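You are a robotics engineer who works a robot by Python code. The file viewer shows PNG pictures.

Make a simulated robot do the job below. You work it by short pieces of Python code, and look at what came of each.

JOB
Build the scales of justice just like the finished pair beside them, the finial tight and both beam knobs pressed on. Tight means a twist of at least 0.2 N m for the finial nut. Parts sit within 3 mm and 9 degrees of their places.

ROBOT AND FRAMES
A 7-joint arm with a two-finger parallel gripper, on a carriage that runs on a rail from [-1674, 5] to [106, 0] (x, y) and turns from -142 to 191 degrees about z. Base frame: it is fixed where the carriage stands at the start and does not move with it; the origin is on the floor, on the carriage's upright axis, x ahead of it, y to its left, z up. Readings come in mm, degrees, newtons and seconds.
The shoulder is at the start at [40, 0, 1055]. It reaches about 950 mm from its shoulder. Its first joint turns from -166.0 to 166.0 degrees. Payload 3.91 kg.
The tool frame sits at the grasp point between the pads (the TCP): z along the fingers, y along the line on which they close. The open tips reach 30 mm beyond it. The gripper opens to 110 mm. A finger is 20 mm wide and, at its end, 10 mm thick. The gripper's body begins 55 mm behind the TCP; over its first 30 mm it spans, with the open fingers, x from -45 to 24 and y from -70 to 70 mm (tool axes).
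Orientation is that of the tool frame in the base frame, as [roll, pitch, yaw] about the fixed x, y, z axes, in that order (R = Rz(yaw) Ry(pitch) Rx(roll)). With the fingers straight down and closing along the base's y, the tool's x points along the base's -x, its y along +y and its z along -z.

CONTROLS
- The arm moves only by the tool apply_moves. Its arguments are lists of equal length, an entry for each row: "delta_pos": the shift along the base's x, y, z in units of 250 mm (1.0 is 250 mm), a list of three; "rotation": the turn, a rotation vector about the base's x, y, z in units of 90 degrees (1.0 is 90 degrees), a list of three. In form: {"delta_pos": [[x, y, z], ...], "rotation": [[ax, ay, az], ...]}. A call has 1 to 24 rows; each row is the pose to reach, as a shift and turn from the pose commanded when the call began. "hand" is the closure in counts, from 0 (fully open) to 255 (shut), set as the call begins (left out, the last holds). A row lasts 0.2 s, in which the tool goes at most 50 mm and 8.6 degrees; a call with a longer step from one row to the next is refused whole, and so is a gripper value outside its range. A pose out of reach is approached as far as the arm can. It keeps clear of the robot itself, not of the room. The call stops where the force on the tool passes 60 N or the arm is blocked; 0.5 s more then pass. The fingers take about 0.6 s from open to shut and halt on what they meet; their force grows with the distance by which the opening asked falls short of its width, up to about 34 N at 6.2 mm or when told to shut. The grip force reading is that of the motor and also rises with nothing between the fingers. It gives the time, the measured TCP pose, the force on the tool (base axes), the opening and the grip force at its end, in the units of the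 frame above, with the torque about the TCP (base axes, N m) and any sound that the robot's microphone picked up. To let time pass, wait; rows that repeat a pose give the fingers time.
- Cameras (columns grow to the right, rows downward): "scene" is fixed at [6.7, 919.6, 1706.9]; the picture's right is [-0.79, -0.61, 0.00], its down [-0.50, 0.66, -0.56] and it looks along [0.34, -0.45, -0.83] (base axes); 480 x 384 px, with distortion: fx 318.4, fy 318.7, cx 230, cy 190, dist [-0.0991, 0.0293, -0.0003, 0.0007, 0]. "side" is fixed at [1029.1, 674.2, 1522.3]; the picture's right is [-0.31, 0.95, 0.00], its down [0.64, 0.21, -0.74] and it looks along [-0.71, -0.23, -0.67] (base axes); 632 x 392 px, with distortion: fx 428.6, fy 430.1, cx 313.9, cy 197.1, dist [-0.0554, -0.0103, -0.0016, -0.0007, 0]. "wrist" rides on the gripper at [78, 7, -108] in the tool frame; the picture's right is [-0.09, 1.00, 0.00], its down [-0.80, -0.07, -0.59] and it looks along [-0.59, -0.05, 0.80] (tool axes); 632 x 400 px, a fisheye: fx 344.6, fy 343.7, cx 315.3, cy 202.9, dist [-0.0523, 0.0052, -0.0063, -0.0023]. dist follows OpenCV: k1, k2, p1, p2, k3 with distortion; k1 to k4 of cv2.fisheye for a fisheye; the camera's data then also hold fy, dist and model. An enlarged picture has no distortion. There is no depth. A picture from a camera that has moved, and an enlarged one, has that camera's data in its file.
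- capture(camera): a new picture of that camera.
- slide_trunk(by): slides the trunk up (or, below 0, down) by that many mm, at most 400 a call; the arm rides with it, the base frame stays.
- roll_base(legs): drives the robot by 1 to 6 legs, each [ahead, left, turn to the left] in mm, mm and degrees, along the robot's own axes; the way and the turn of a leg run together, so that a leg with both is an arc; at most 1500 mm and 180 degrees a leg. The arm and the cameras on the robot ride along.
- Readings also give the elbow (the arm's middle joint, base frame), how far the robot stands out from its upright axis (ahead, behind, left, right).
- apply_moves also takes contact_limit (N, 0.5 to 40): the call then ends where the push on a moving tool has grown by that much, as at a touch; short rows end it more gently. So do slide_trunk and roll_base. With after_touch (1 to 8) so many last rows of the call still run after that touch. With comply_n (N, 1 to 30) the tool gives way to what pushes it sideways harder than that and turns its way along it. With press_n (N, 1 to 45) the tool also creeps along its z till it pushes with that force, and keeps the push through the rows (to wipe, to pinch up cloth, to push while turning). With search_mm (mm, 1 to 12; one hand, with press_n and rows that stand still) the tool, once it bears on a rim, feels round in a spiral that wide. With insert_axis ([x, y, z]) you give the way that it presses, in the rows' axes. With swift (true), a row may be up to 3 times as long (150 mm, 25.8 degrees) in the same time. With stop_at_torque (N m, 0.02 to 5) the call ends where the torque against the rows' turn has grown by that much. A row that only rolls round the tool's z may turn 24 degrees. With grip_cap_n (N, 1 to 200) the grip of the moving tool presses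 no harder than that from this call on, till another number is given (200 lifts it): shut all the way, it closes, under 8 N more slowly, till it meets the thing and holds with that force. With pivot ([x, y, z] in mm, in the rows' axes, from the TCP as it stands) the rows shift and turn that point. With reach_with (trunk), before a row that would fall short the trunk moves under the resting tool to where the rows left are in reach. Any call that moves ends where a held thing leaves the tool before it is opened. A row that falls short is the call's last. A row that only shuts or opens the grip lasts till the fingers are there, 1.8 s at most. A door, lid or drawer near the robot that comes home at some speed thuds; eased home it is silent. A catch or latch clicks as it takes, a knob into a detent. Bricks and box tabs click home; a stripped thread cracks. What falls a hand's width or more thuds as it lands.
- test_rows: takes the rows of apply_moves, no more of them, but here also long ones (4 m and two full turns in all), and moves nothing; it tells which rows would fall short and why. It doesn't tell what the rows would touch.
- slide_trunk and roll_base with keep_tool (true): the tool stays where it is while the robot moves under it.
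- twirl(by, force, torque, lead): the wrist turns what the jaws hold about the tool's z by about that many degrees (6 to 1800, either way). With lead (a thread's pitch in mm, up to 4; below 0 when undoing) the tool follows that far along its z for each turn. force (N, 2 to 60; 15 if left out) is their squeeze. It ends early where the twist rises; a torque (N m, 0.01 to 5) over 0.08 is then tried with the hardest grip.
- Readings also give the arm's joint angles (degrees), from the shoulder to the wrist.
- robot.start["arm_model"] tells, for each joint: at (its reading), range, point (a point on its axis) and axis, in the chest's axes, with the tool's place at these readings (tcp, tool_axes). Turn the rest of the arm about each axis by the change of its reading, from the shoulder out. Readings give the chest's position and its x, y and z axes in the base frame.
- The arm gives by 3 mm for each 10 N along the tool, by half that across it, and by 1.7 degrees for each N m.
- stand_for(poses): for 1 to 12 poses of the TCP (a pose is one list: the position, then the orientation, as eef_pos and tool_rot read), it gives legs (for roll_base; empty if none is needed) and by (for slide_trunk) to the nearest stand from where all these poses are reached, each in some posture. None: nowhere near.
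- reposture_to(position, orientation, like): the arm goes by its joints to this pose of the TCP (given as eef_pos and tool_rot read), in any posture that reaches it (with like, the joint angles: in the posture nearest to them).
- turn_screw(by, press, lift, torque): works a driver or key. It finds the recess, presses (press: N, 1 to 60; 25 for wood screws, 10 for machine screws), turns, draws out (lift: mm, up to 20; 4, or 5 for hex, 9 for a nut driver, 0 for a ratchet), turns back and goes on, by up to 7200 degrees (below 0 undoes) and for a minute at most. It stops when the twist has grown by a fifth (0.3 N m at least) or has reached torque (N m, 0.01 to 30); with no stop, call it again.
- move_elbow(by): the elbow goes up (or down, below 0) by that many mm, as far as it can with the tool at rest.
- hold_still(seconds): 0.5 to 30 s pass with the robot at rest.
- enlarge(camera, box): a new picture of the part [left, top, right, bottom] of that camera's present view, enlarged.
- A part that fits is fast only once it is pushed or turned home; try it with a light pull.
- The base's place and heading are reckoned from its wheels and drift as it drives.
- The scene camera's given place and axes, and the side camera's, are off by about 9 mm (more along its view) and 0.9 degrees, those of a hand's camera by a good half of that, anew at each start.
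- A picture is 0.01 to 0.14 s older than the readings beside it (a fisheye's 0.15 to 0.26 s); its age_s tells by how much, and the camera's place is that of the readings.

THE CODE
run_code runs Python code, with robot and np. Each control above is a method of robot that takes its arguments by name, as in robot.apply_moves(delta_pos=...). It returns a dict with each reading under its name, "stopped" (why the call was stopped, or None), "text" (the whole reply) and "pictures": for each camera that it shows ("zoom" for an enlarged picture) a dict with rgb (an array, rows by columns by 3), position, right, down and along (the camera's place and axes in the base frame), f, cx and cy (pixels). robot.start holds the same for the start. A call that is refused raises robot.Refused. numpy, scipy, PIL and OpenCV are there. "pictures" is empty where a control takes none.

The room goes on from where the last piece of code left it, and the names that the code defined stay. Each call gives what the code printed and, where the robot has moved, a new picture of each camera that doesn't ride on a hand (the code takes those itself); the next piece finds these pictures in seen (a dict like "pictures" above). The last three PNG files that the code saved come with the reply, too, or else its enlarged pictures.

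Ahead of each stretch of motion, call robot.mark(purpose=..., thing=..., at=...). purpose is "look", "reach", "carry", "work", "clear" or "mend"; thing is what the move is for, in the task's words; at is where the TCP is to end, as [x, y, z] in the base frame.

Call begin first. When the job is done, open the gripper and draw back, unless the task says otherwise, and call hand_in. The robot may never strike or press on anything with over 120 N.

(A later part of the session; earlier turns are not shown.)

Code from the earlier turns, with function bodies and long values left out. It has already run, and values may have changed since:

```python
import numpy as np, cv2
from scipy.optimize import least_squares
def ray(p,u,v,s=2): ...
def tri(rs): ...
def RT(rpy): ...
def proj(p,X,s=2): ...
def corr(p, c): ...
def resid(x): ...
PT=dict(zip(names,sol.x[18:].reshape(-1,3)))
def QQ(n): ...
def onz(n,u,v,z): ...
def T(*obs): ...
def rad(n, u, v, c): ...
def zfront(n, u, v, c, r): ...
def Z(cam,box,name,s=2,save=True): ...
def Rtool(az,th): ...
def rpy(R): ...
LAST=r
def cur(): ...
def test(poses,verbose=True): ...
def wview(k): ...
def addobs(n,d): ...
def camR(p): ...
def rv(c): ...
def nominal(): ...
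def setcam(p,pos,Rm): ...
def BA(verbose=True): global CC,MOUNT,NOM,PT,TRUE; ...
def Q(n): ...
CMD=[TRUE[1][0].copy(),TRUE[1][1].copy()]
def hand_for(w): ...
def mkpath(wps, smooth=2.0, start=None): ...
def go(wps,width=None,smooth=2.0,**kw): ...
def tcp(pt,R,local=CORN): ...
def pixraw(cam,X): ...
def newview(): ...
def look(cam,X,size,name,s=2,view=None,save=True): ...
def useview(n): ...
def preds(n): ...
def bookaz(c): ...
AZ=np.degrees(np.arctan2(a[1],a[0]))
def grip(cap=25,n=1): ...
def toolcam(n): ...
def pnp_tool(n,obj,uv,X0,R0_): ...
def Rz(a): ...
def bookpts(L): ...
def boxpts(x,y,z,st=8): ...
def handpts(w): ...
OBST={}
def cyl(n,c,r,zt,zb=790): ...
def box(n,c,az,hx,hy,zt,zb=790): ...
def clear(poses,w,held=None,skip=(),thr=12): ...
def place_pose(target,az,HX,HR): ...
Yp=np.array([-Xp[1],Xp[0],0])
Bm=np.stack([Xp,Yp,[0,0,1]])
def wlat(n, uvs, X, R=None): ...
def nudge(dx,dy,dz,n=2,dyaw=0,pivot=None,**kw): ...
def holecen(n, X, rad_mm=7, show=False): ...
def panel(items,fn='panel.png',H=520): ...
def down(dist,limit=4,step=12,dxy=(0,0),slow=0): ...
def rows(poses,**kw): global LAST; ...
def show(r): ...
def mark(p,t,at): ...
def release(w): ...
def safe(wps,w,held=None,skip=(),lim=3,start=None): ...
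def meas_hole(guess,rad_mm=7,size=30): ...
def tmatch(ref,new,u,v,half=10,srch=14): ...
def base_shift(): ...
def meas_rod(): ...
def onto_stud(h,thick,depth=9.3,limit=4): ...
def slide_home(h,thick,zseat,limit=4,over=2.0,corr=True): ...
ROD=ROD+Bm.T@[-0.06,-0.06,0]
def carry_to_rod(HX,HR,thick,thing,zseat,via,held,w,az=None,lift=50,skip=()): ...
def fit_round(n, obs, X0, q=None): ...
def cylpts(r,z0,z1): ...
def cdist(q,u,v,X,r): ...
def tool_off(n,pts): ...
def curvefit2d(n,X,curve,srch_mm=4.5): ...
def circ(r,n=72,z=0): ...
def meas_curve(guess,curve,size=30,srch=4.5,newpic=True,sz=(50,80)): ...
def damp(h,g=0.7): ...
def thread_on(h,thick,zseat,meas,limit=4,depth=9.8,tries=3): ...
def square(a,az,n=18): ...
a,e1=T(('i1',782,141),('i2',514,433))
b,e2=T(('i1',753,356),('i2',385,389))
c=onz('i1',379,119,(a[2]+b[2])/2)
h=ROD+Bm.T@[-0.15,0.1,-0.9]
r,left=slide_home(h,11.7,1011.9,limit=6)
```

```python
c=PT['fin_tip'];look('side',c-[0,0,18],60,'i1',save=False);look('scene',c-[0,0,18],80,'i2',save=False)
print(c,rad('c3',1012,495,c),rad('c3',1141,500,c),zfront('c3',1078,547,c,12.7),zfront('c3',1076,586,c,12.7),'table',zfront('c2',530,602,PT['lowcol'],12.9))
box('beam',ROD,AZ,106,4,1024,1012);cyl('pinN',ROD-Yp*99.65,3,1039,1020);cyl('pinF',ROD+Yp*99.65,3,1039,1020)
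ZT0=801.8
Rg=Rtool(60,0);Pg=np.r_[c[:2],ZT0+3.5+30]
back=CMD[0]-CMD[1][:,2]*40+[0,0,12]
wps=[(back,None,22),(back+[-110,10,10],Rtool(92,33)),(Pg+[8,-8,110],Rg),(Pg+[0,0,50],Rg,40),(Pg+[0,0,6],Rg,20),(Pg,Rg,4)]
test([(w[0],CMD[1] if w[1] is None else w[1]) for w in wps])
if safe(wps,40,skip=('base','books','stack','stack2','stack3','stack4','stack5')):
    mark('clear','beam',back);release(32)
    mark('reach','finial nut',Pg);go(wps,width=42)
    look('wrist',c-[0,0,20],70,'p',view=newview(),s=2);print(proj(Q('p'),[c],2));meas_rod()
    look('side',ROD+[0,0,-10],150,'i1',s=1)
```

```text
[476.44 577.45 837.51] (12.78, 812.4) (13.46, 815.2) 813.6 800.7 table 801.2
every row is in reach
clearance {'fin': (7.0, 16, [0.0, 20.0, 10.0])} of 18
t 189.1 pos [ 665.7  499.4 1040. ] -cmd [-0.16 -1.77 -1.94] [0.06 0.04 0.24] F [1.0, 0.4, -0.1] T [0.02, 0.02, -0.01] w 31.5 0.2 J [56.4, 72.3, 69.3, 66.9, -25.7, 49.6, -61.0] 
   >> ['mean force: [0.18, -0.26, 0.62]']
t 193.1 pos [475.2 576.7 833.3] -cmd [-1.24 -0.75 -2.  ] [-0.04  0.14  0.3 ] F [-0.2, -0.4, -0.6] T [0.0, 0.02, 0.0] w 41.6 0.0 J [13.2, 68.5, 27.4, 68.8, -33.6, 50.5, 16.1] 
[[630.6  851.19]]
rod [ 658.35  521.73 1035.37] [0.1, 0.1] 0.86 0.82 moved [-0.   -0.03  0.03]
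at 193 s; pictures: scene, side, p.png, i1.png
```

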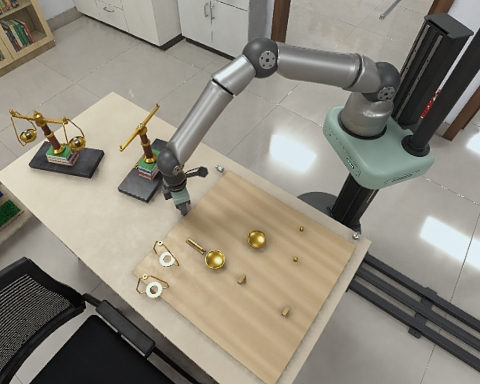

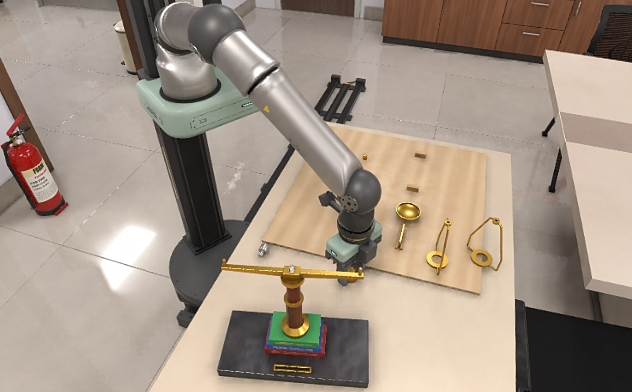

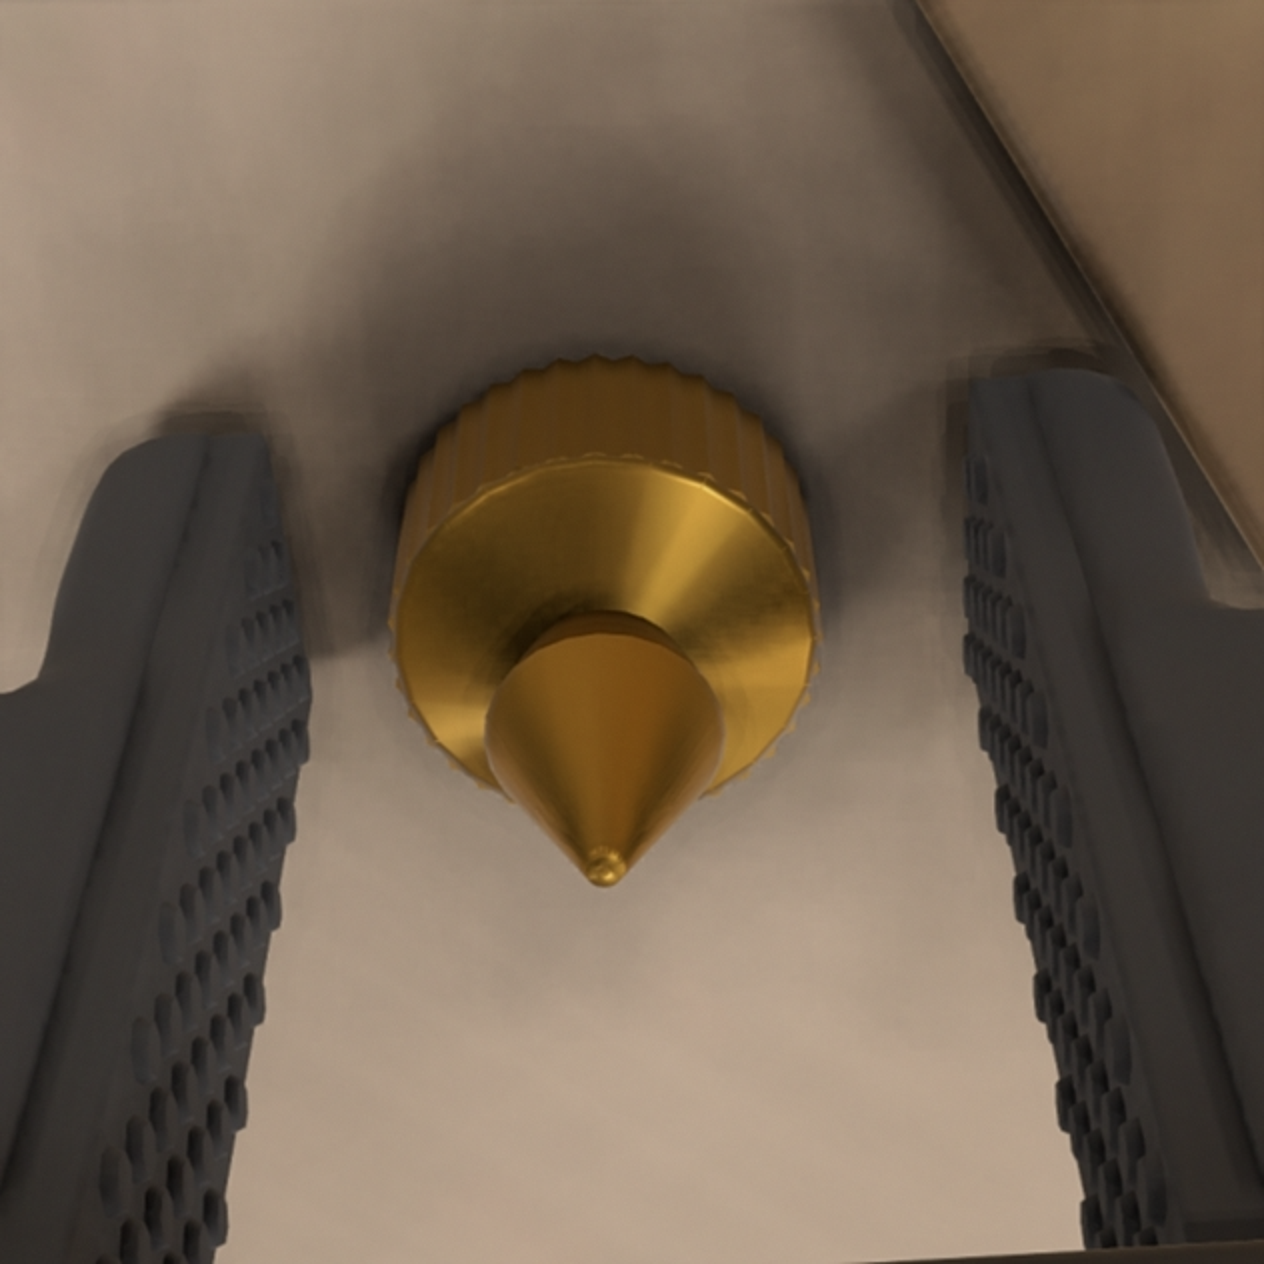

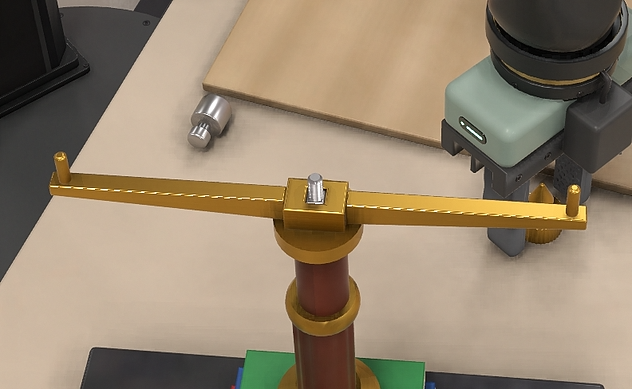

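```python
look('side',c-[0,0,18],60,'i1');look('scene',c-[0,0,18],80,'i2')
for n in('i1','i2'): print(proj(Q(n),CMD[0]+np.array([[10,20.8,30],[-10,20.8,30],[10,-20.8,30],[-10,-20.8,30]])@CMD[1].T).round(),proj(Q(n),c).round())
```

```text
[[712. 282.]
 [898. 431.]
 [339. 570.]
 [525. 726.]] [[643. 236.]]
[[638. 568.]
 [474. 627.]
 [526. 291.]
 [365. 348.]] [[463. 309.]]
at 193 s; pictures: i1.png, i2.png
```

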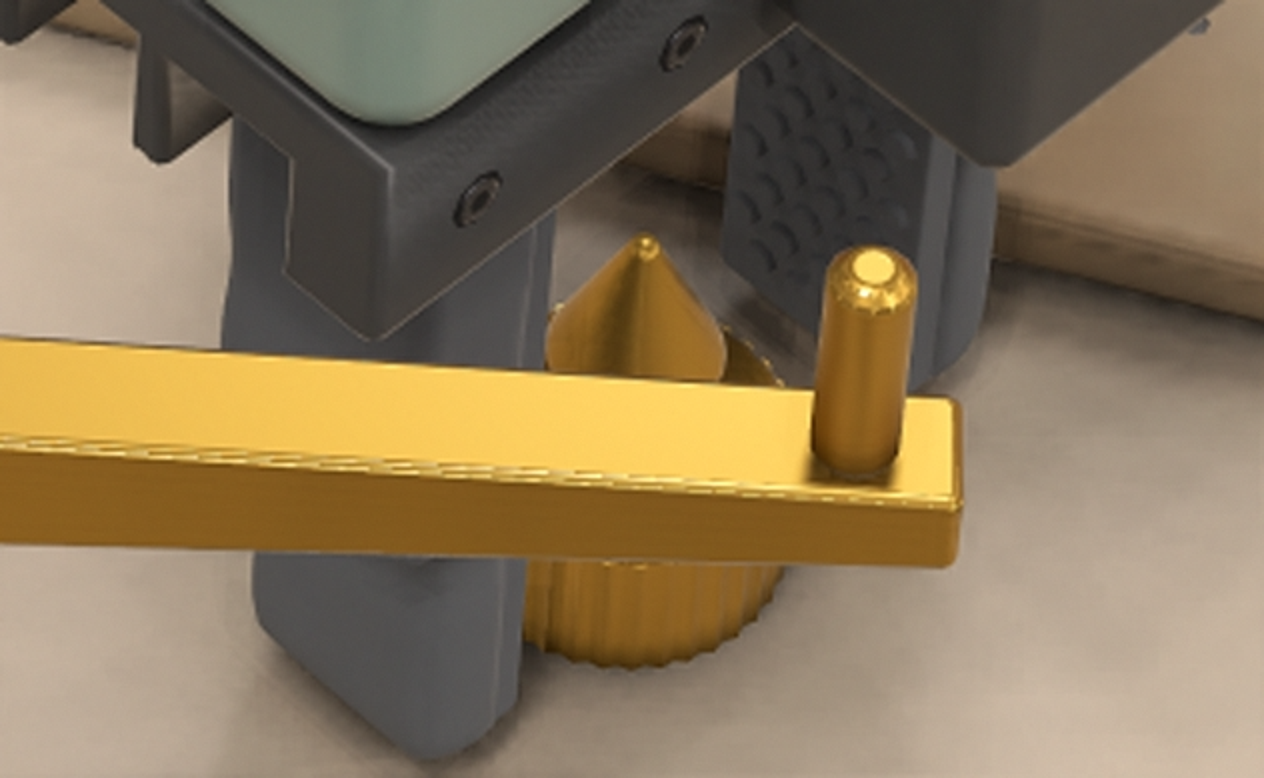

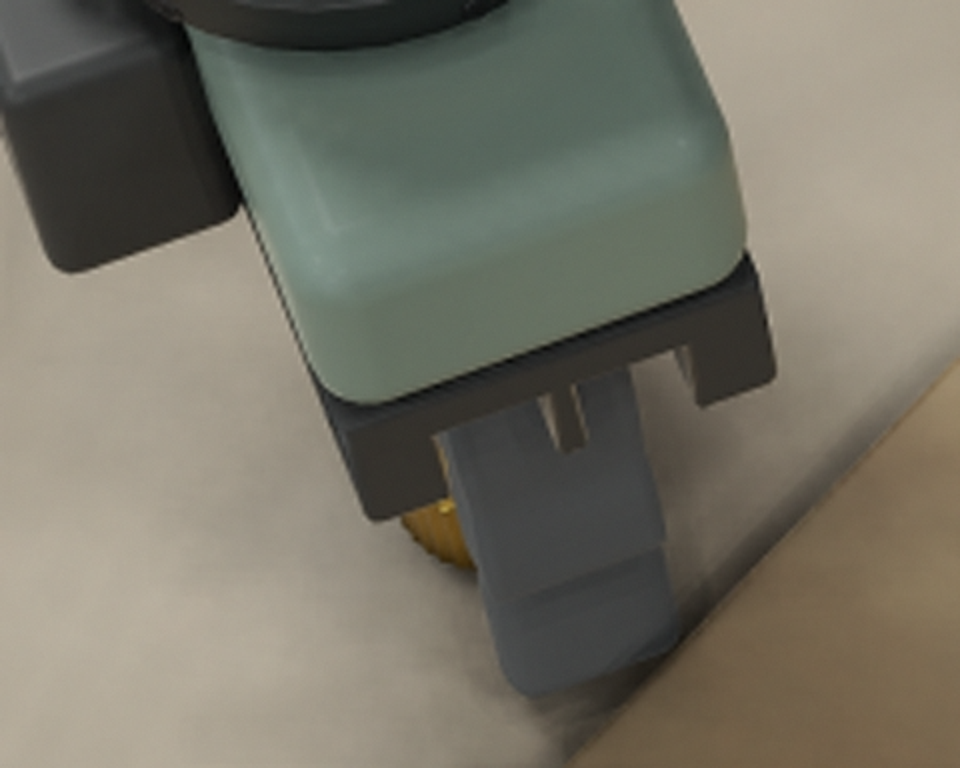

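```python
def tool_xy(n,u,v,y):
    o,d=ray(Q(n),u,v);o=CMD[1].T@(o-CMD[0]);d=CMD[1].T@d;return o+d*(y-o[1])/d[1]
for y in(22,27): print([tool_xy('i2',u,v,y) for u,v in[(462,500),(500,668),(650,470),(676,620)]])
print(tool_xy('i1',722,262,20.8+1.2))
q=Q('p');X=fit_round('p',[('c',606,866,-0.6),('s',389,640,13.1),('s',823,635,13.1),('e',606,455,13.1,-23.6),('e',606,354,13.1,-36.3)],c);print(CMD[1].T@(X-CMD[0]),CMD[1].T@(c-CMD[0]))
```

```text
[array([-7.8 , 22.  ,  1.36]), array([-8.42, 22.  , 38.53]), array([13.67, 22.  ,  8.7 ]), array([12.79, 22.  , 41.73])]
[array([-8.31, 27.  , -6.52]), array([-8.92, 27.  , 30.32]), array([12.97, 27.  ,  0.76]), array([12.09, 27.  , 33.5 ])]
[10.19 22.   28.69]
fit res [-0.09  0.06 -0.    0.08  0.09  0.22  0.1 ]
[-3.14 -1.55  0.06] [ 0.    0.   -2.21]
at 193 s; pictures: none, as the robot has not moved
```

```python
dd=CMD[1]@np.array([1.9,1.4,-1.0]);CMD[0]=CMD[0]+dd;print(dd)
P=np.r_[c[:2],801.3+3.5+30]
rows([(P,CMD[1])])
grip(25)
look('wrist',c-[0,0,20],70,'p',view=newview(),s=2);print(proj(Q('p'),[c],2))
look('scene',c-[0,0,18],80,'i2');look('side',c-[0,0,18],60,'i1');
```

```text
[-2.16 -0.95  1.  ]
t 193.6 pos [479.  575.9 832.3] -cmd [ 2.56 -1.55 -2.5 ] [0.01 0.22 0.3 ] F [0.7, 0.5, -0.3] T [-0.01, 0.01, 0.0] w 41.6 0.0 J [13.2, 68.8, 27.4, 68.2, -33.6, 50.7, 15.8] 
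t 194.6 pos [479.1 577.9 831.9] -cmd [ 2.66  0.45 -2.9 ] [0.01 0.22 0.3 ] F [0.1, 0.2, -0.4] T [-0.01, 0.01, -0.01] w 25.0 22.9 J [13.2, 69.0, 27.4, 68.0, -33.6, 50.8, 15.7] 
   >> ['mean force: [0.02, -0.02, -0.01]']
[[630.67 852.9 ]]
at 195 s; pictures: scene, side, p.png, i2.png, i1.png
```

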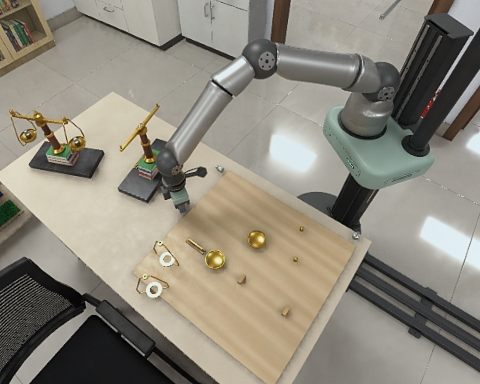

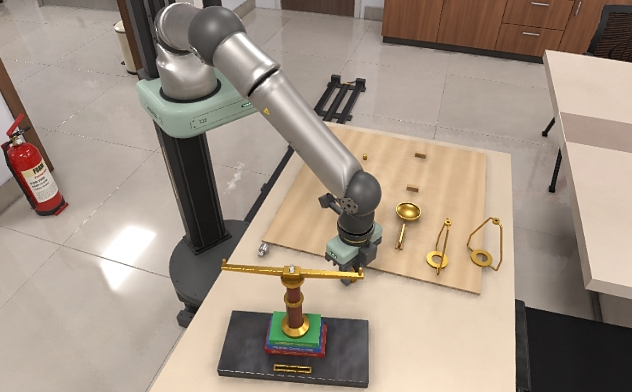

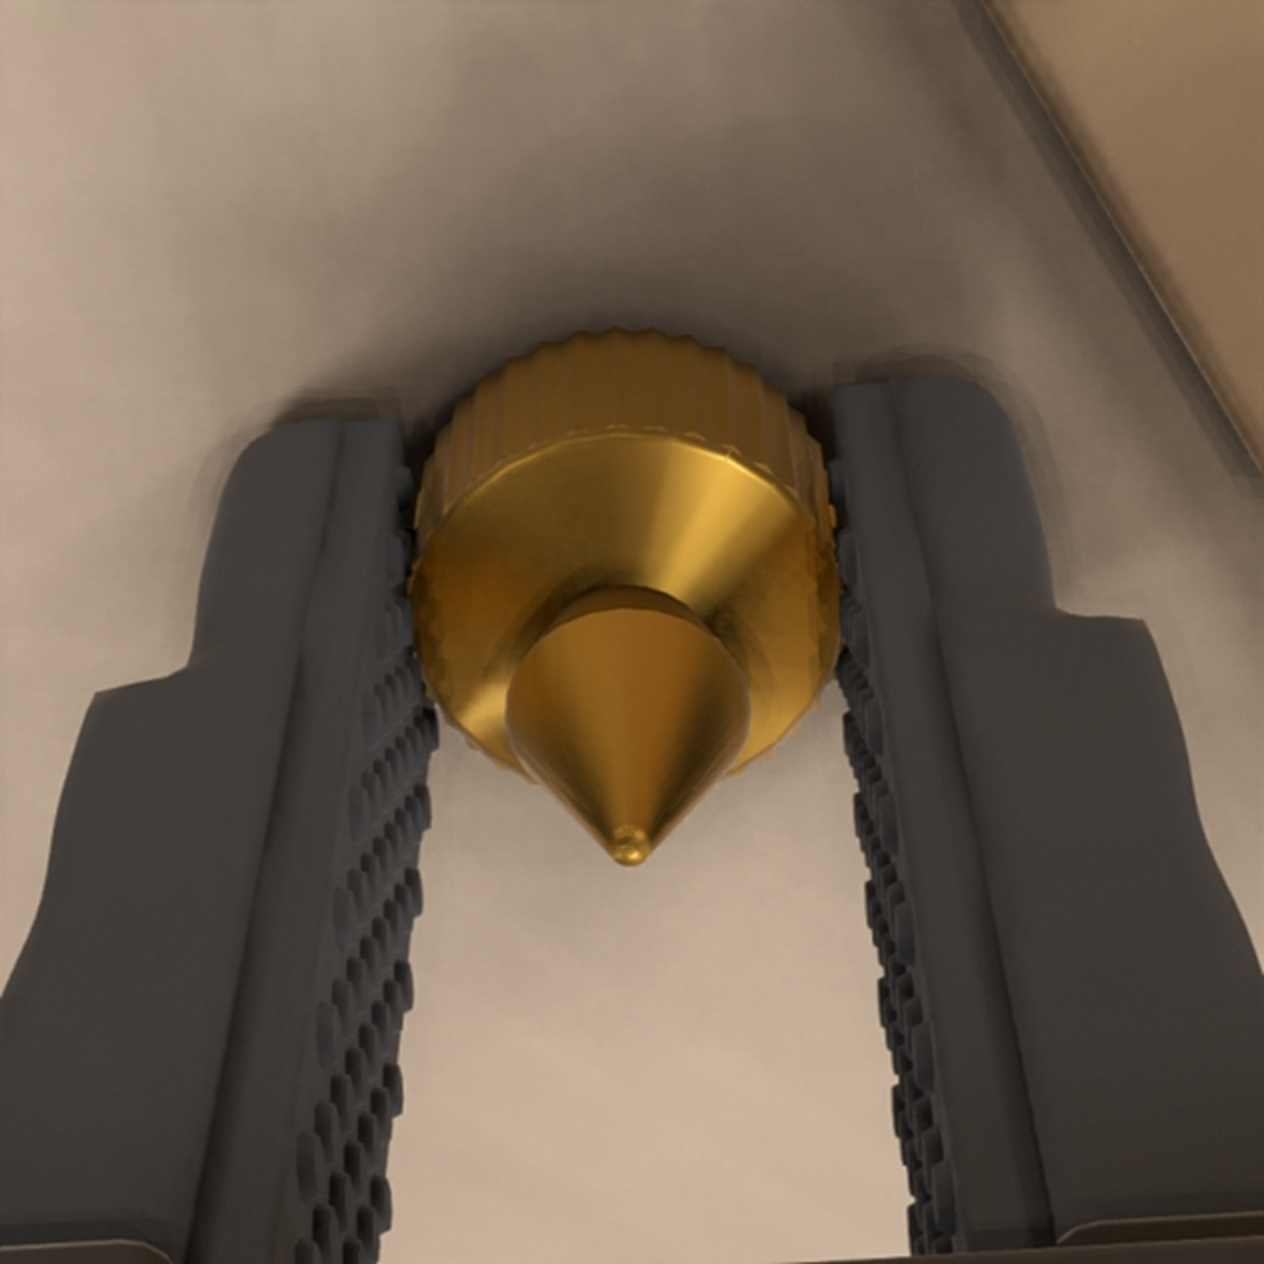

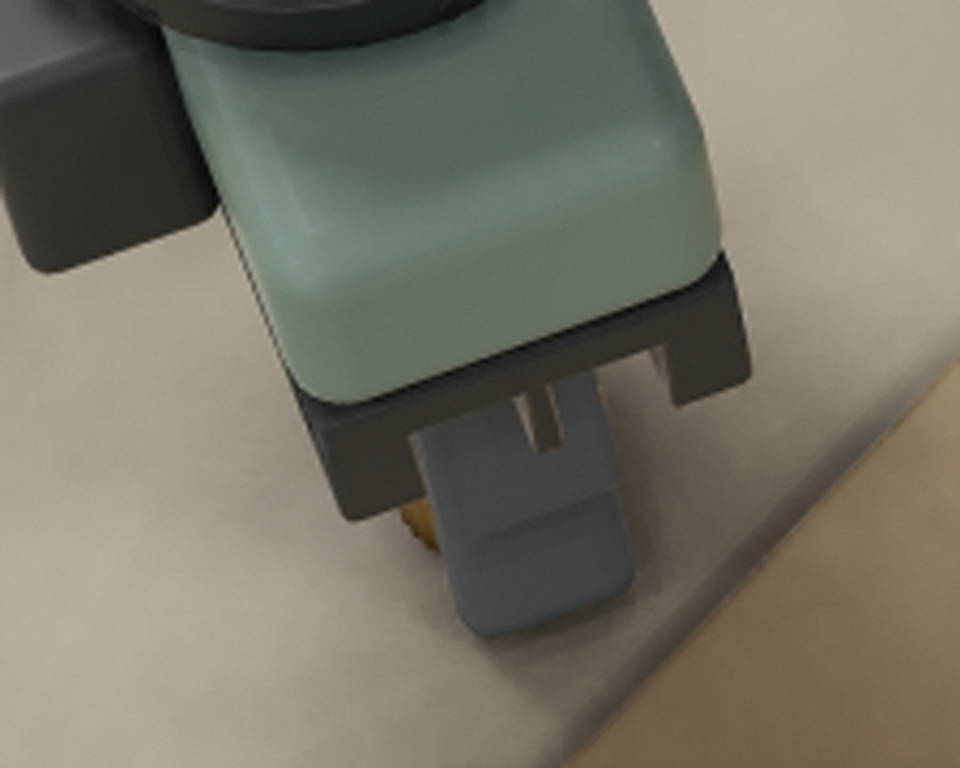

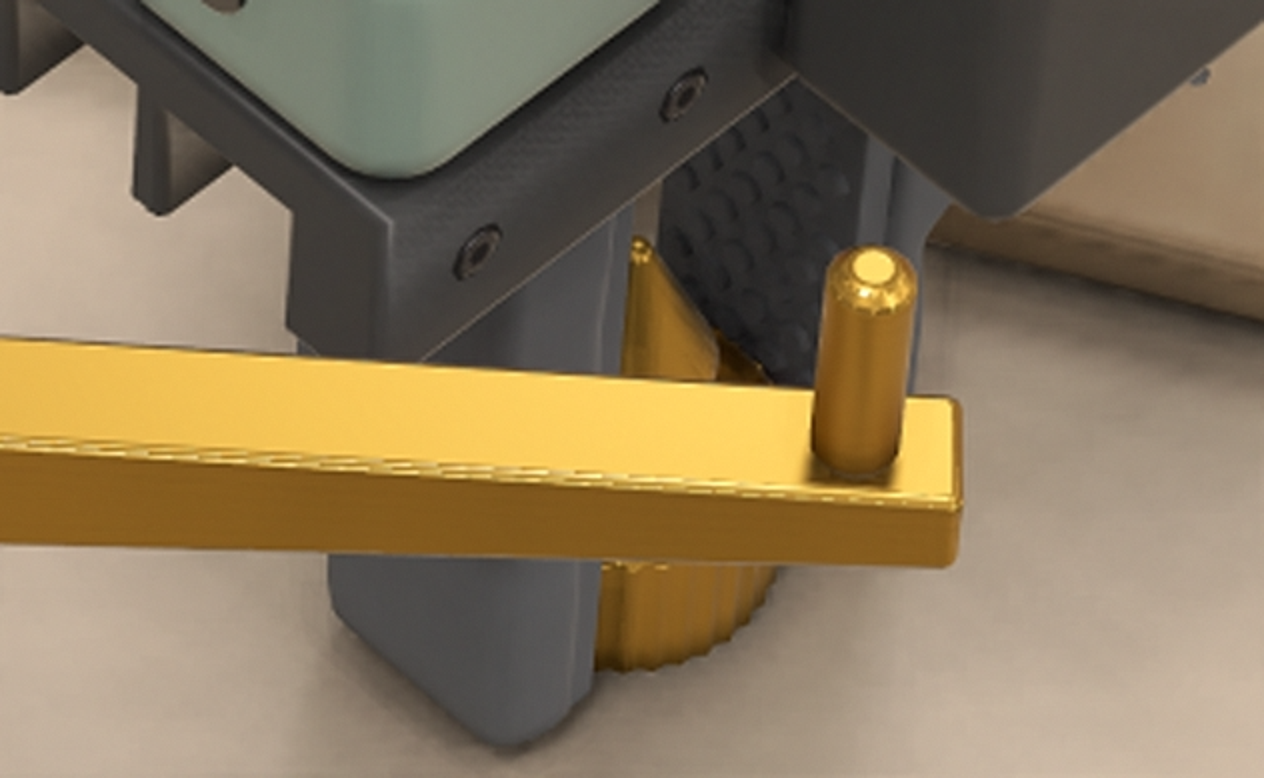

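```python
print([tool_xy('i2',u,v,17) for u,v in[(425,470),(456,606),(605,430),(633,570)]])
OBST.pop('fin')
HX=CMD[1].T@(np.r_[c[:2],801.3]-CMD[0]);print(HX);HR=CMD[1].T@Rz(60)  # centre of the nut's underside
held=HX+cylpts(13,0,13)@HR.T
Pp,Rp=place_pose(ROD+[0.3,0.3,6.0],111,HX,HR)
wps=[(CMD[0]+[0,0,50],None,30),([560,540,1070],Rtool(95,0)),(Pp+[-28,4,9],Rp),(Pp+[-4,0.5,3],Rp,20),(Pp,Rp,3)]
test([(w[0],CMD[1] if w[1] is None else w[1]) for w in wps])
if safe(wps,26,held,lim=2):
    mark('carry','finial nut',Pp+[0,0,-8]);go(wps)
    look('side',ROD+[0,0,12],55,'i1');look('scene',ROD+[0,0,20],70,'i2');look('wrist',ROD+[0,0,0],90,'i3',view=newview(),s=2)
```

```text
[array([-10.47,  17.  ,   0.15]), array([-11.02,  17.  ,  29.92]), array([10.36, 17.  ,  4.84]), array([ 9.87, 17.  , 35.59])]
[ 0.   0.  33.5]
every row is in reach
clearance {'rod': (5.3, 13, [0.0, 0.0, 34.0])} of 14
t 197.6 pos [ 660.2  520.3 1071.5] -cmd [ 1.6  -1.68 -3.34] [-0.17  0.15  0.2 ] F [0.0, 0.0, -1.0] T [0.02, 0.0, -0.02] w 25.0 23.4 J [21.7, 68.3, 39.5, 27.4, -36.2, 90.1, -60.1]
at 198 s; pictures: scene, side, i1.png, i2.png, i3.png
```

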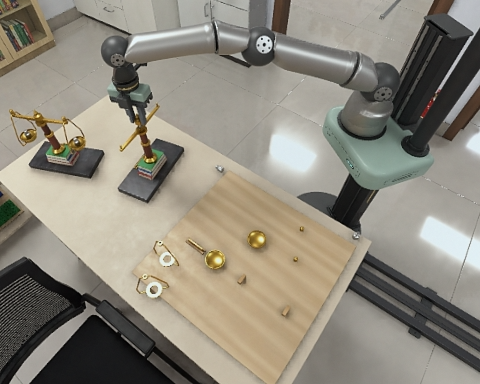

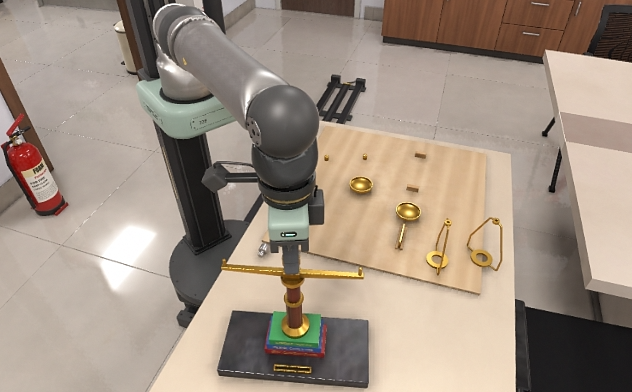

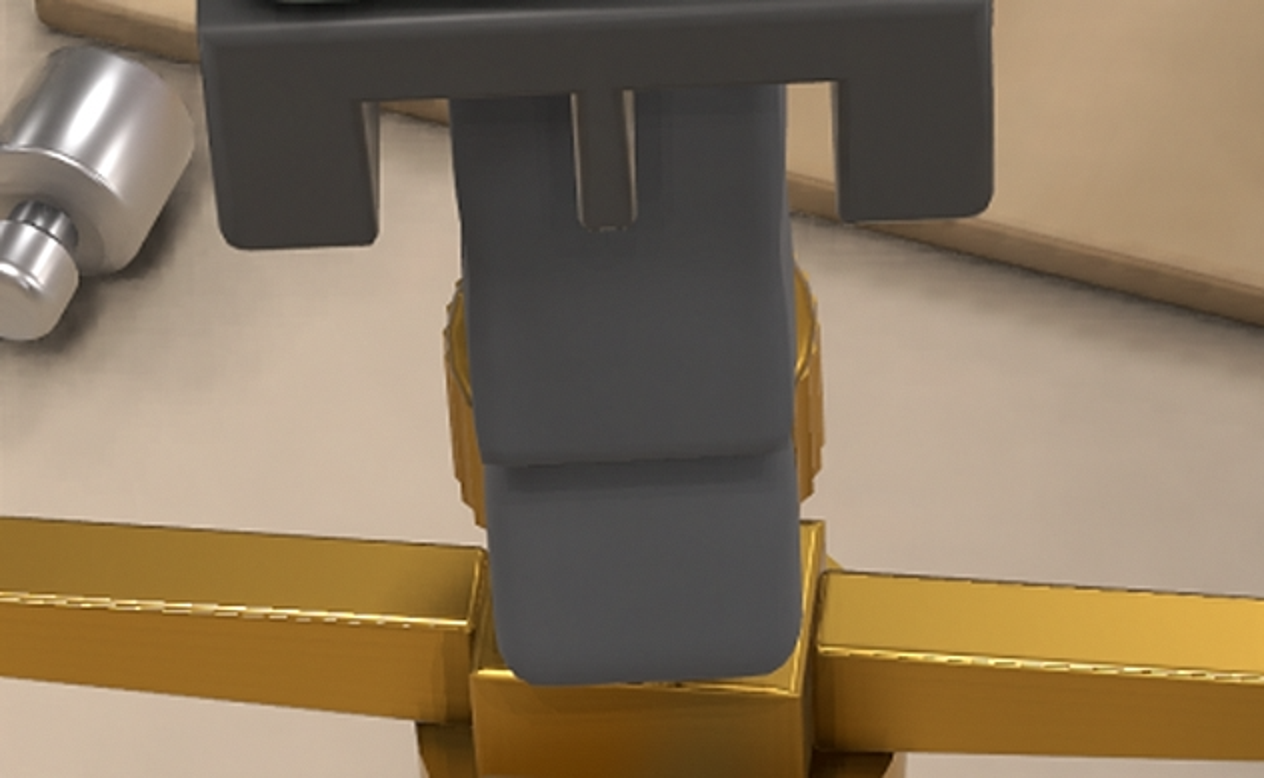

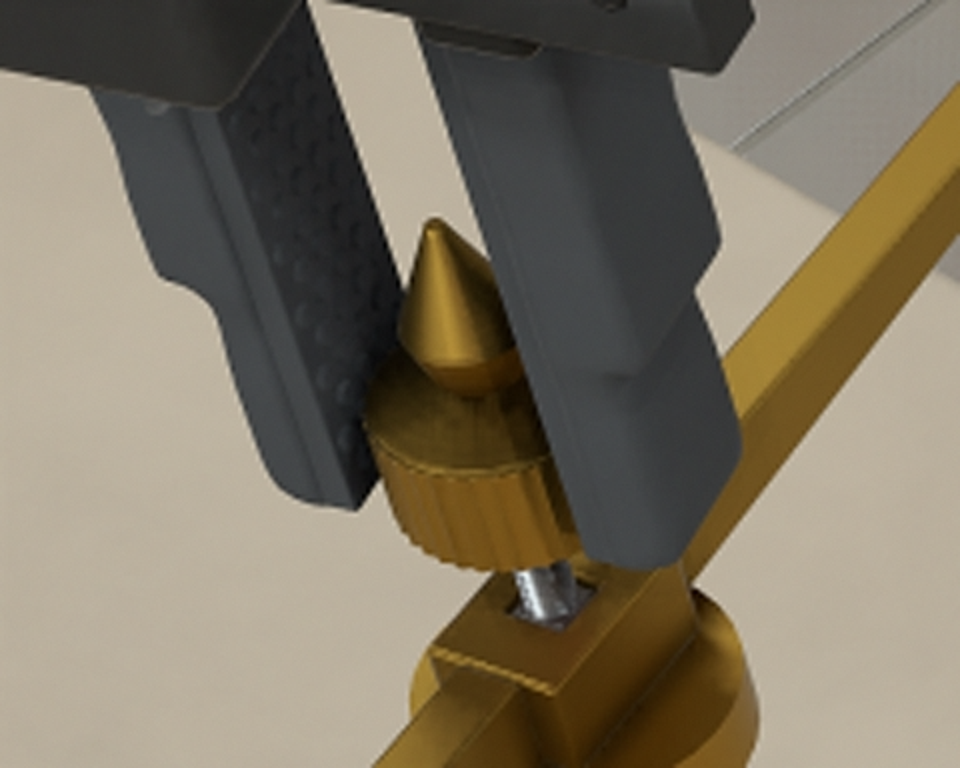

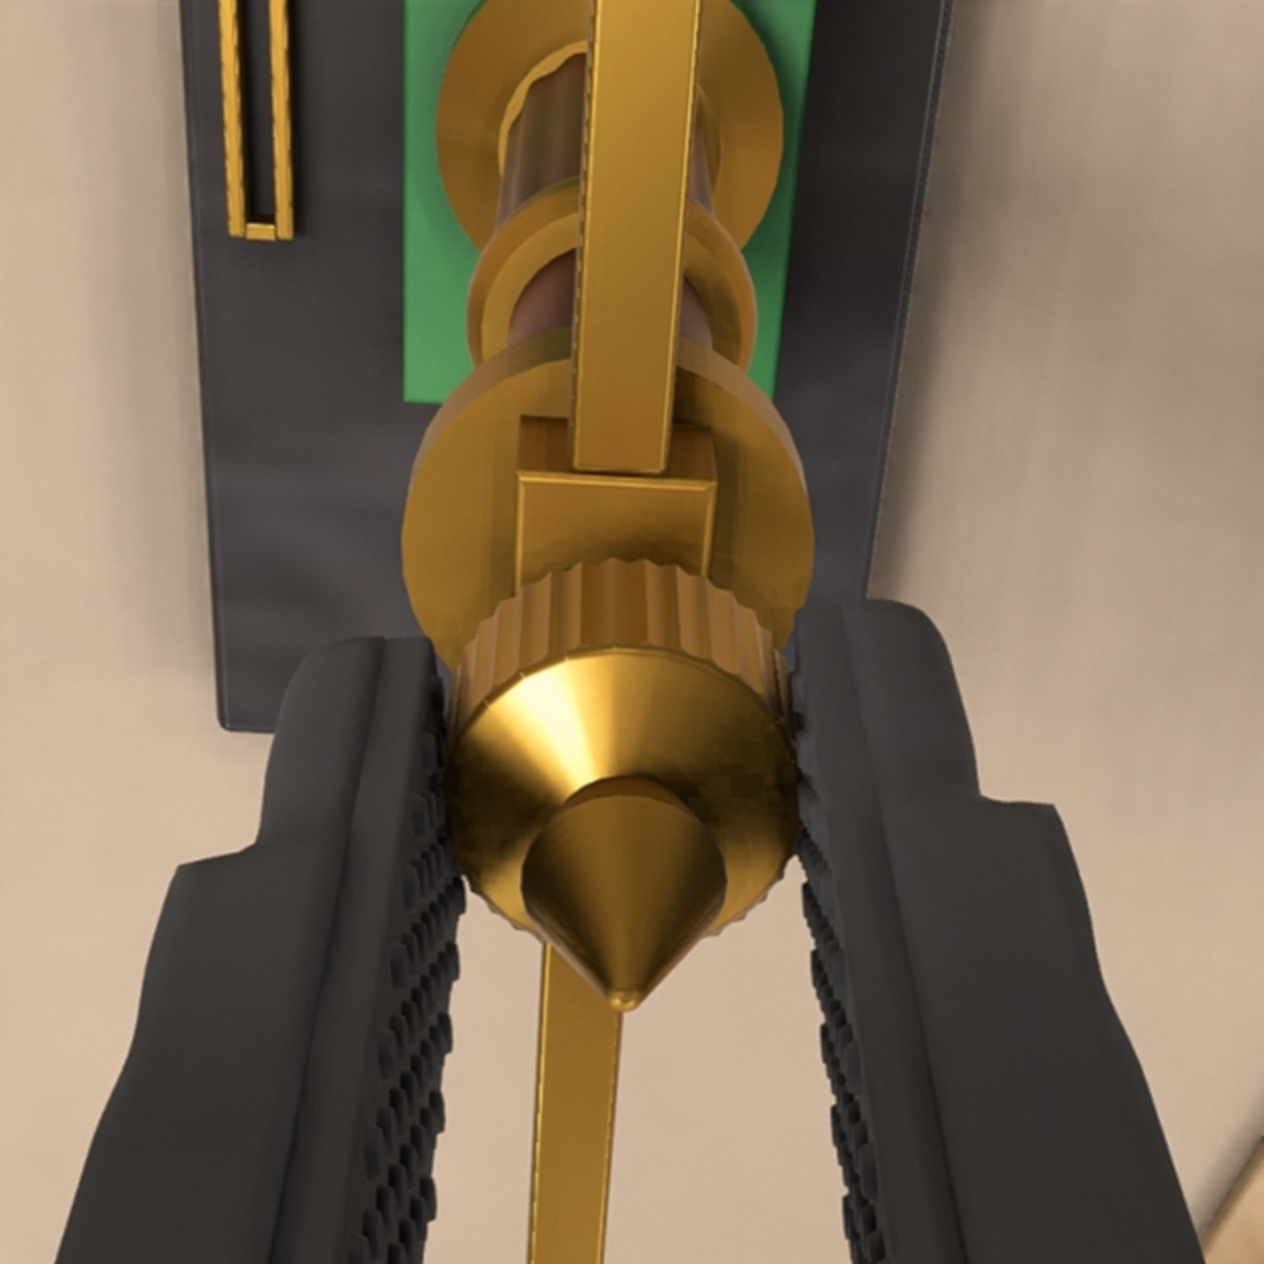

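```python
def fin_fit(sil,tipobs):
    def f(x):
        r=[]
        mids=[]
        for n,u,v in sil:
            c_,d=ray(Q(n),u,v);nn=np.cross(d,[0,0,1]);nn/=np.linalg.norm(nn);mids.append((x-c_)@nn)
        r.append(np.mean(mids))
        for n,u,v in tipobs:
            c_,d=ray(Q(n),u,v);r+=list(np.cross(x-c_,d))
        return r
    s=least_squares(f,ROD+[0,0,40]);return s.x
tipX=fin_fit([('i1',445,345),('i1',821,335),('i1',453,450),('i1',824,440)],[('i2',433,227)])
print('tip-rod',Bm@(tipX-ROD),'underside gap',tipX[2]+0.8-36.2-ROD[2])
print('wrist lateral',wlat('i3',[(610,120),(608,555)],CMD[0]+CMD[1]@HX),wlat('i3',[(622,770),(625,999)],CMD[0]+CMD[1]@HX))
```

```text
tip-rod [-0.53 -0.16 40.5 ] underside gap 5.101185055700398
wrist lateral (-1.1653183114939472, np.float64(-0.14563432947554764)) (-0.10221138192023463, np.float64(0.047132783367848215))
at 198 s; pictures: none, as the robot has not moved
```

```python
P=CMD[0]+Bm.T@[0.55,0.12,0];R=CMD[1].copy()
r=rows([(P+[0,0,-z],R) for z in(1.5,3.2,4.4,5.4,6.4,7.4,8.4,9.4,10.4,11.4)],contact_limit=3)
look('side',ROD+[0,0,12],55,'i1');look('scene',ROD+[0,0,20],70,'i2');
```

```text
t 199.9 pos [ 660.   521.8 1060.2] -cmd [ 0.89 -0.42 -3.24] [-0.17  0.15  0.2 ] F [-0.3, 0.1, -0.2] T [-0.04, 0.0, -0.01] w 25.0 23.3 J [22.1, 68.6, 39.2, 28.8, -36.1, 88.6, -59.7]
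at 200 s; pictures: scene, side, i1.png, i2.png
```

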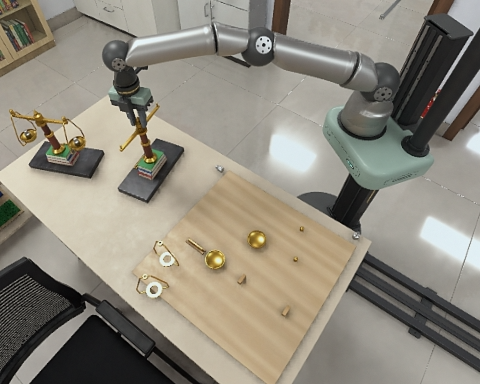

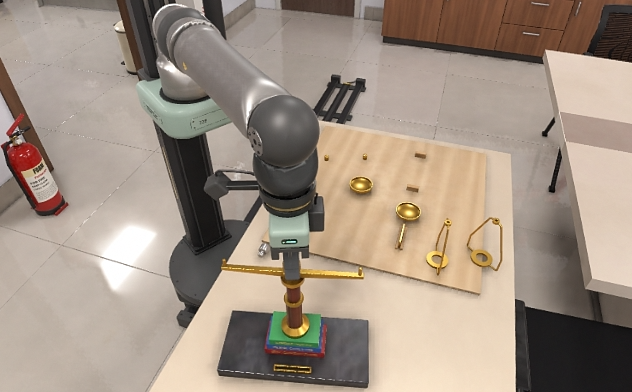

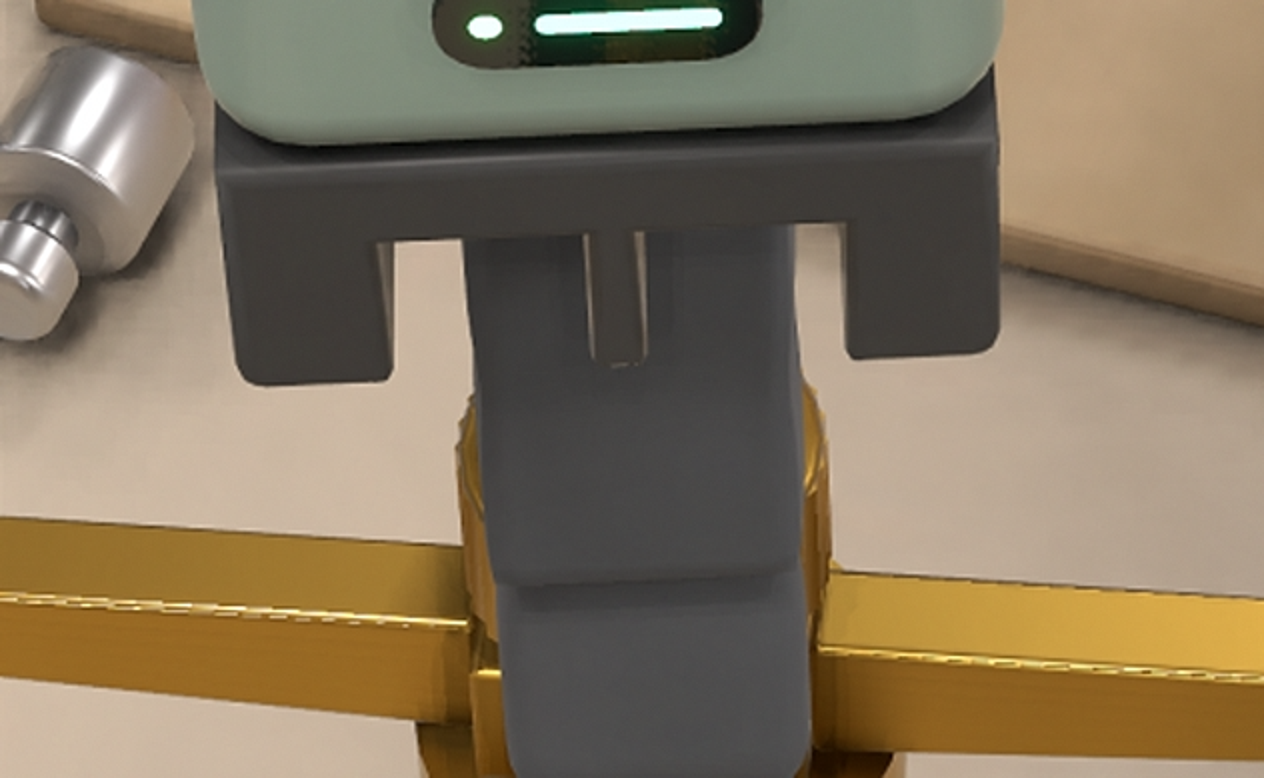

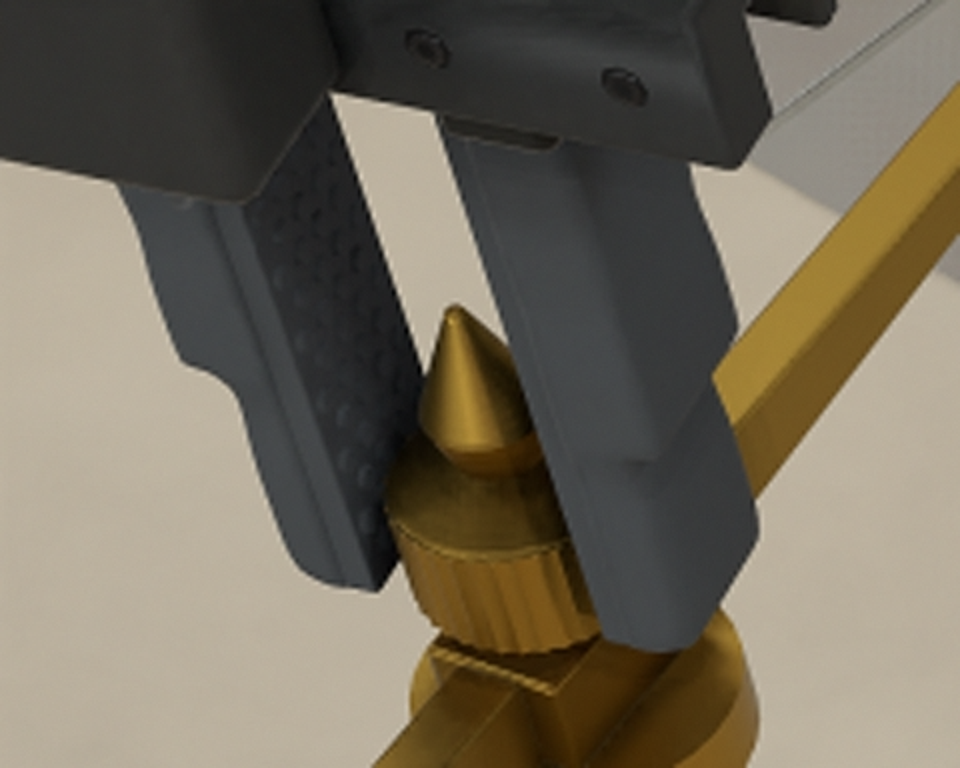

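```python
tipX=fin_fit([('i1',457,460),('i1',828,450),('i1',466,565),('i1',831,555)],[('i2',455,313)])
d=Bm@(tipX-ROD);print('tip-rod',d,'underside over hub',tipX[2]+0.8-36.2-1023.6)
P=CMD[0]+Bm.T@[-0.6*d[0],-0.6*d[1],0];R=CMD[1].copy();z0=CMD[0][2]
r=rows([(P+[0,0,-z],R) for z in np.arange(0.7,6.4,0.7)],contact_limit=3);print(z0-CMD[0][2])
look('scene',ROD+[0,0,20],70,'i2');look('side',ROD+[0,0,12],55,'i1');
```

```text
tip-rod [ 0.02  0.12 28.97] underside over hub 5.3121254385768
t 201.2 pos [ 660.6  521.1 1058.2] -cmd [ 1.49 -1.04 -3.24] [-0.17  0.15  0.2 ] F [-1.2, -0.2, -0.2] T [0.02, -0.03, 0.0] w 25.0 20.3 J [22.2, 68.6, 39.2, 29.3, -36.1, 88.3, -59.6] STOP stopped in row 4: the force on the tool changed by as much as was asked; the commanded pose now lies on the row's line, as far along as the tool got
2.0
at 201 s; pictures: scene, side, i2.png, i1.png
```

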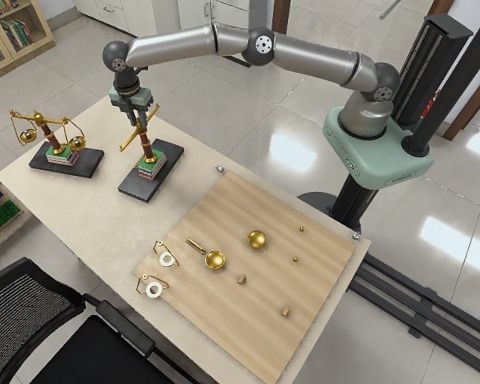

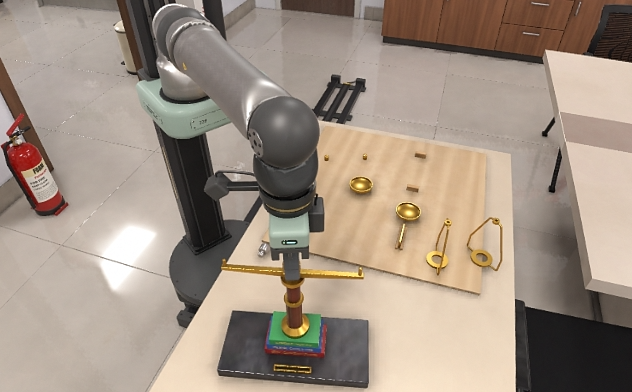

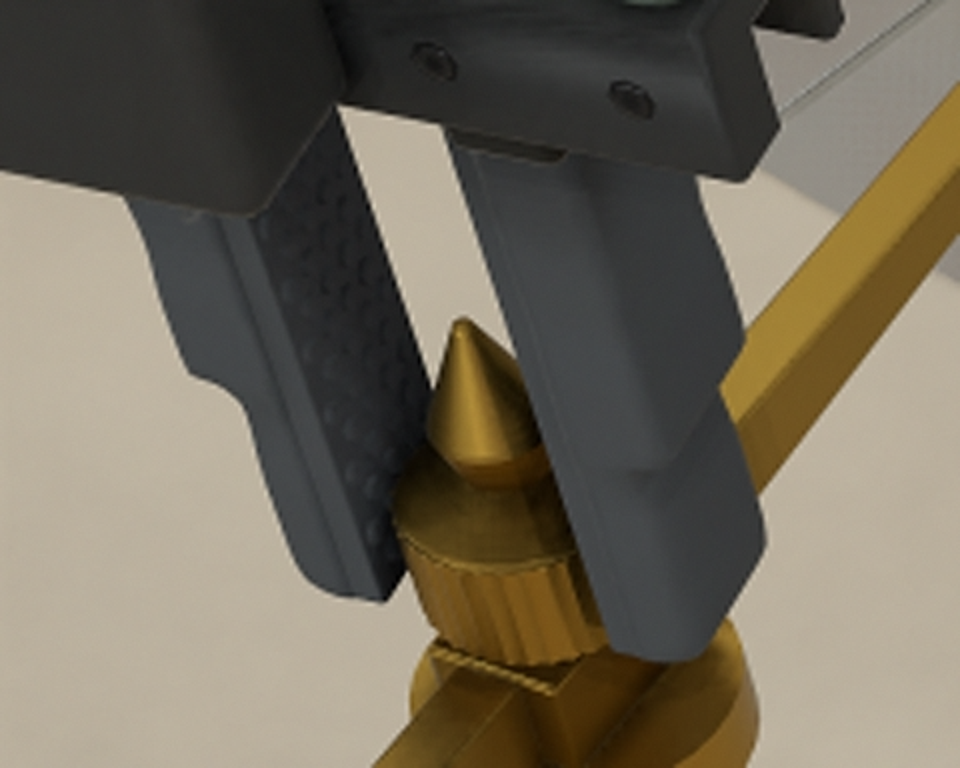

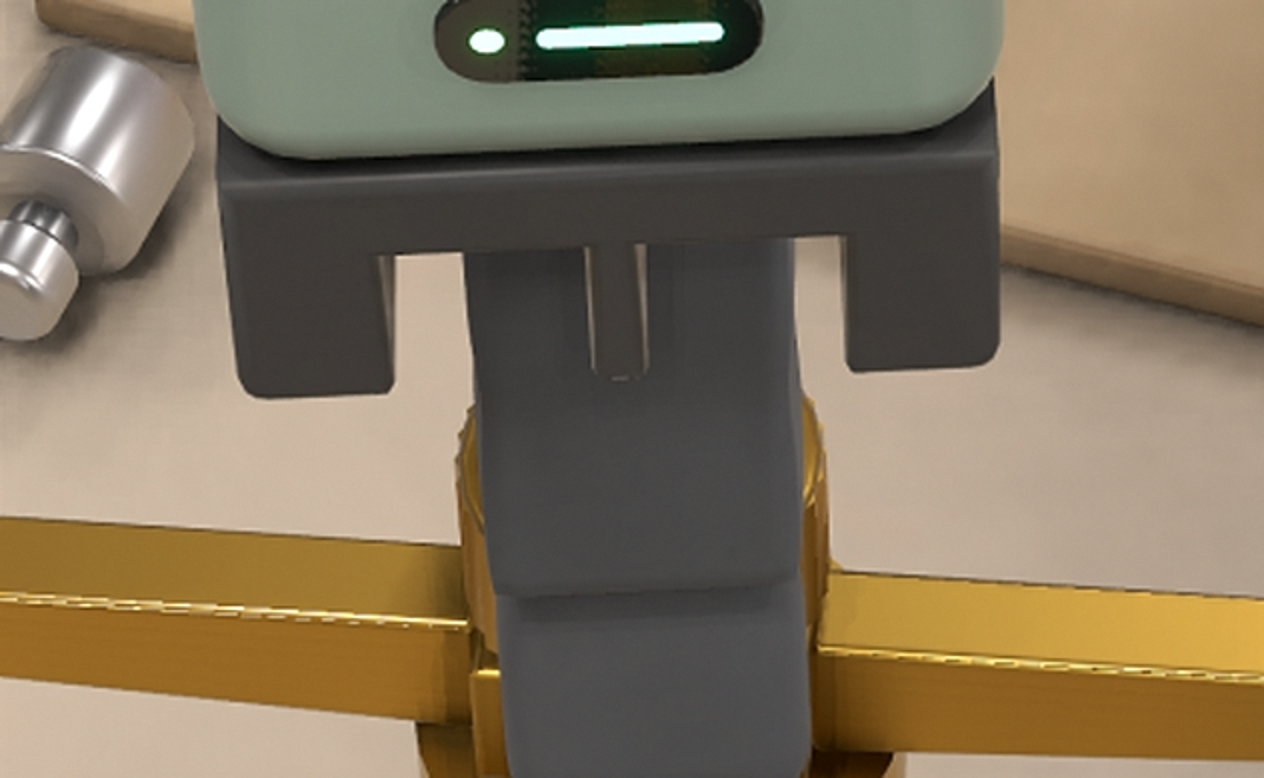

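```python
mark('work','finial nut',CMD[0]+[0,0,-3.7])
BEFORE=(CMD[0].copy(),CMD[1].copy(),np.array(LAST['eef_pos']),RT(LAST['tool_rot']))
r=robot.twirl(by=1800,force=15,torque=0.35,lead=1.0);LAST=r;print(r['text'])
look('scene',ROD+[0,0,10],70,'i2');look('side',ROD+[0,0,5],70,'i1');base_shift()
```

```text
t: 269.1
eef_pos: [660.3, 520.6, 1054.5]
tool_rot: [180.0, -0.8, 70.7]
contact_force: [0.4, -0.1, -0.5]
mean force: [0.27, 0.26, -0.2]
wrist_torque: [0.01, 0.01, -0.02]
width: 39.9
finger_force: 0.2
joint angles: [8.8, 64.3, -15.8, 33.5, 14.7, 82.6, 147.4]
elbow: [379.7, 286.5, 1265.8]
trunk travel left (down, up): [-579.0, 11.0]
robot x, y, heading: [103.1, 2.0, 55.7]
stands out: [843.0, 1212.0, 1714.0, 240.0]
chest position: [106.1, -0.7, 1134.1]
chest axes: [[0.5631, 0.8264, 0.0], [-0.8264, 0.5631, 0.0], [0.0, 0.0, 1.0]]
fingers rolled: 1300.0
strokes: 8
[-0.  0.  0.] 1.0 | [0.   0.01 0.  ] 1.0 | [0.05 0.01 0.  ] 0.98 | [ 0.01 -0.    0.  ] 0.97 |
at 269 s; pictures: scene, side, i2.png, i1.png
```

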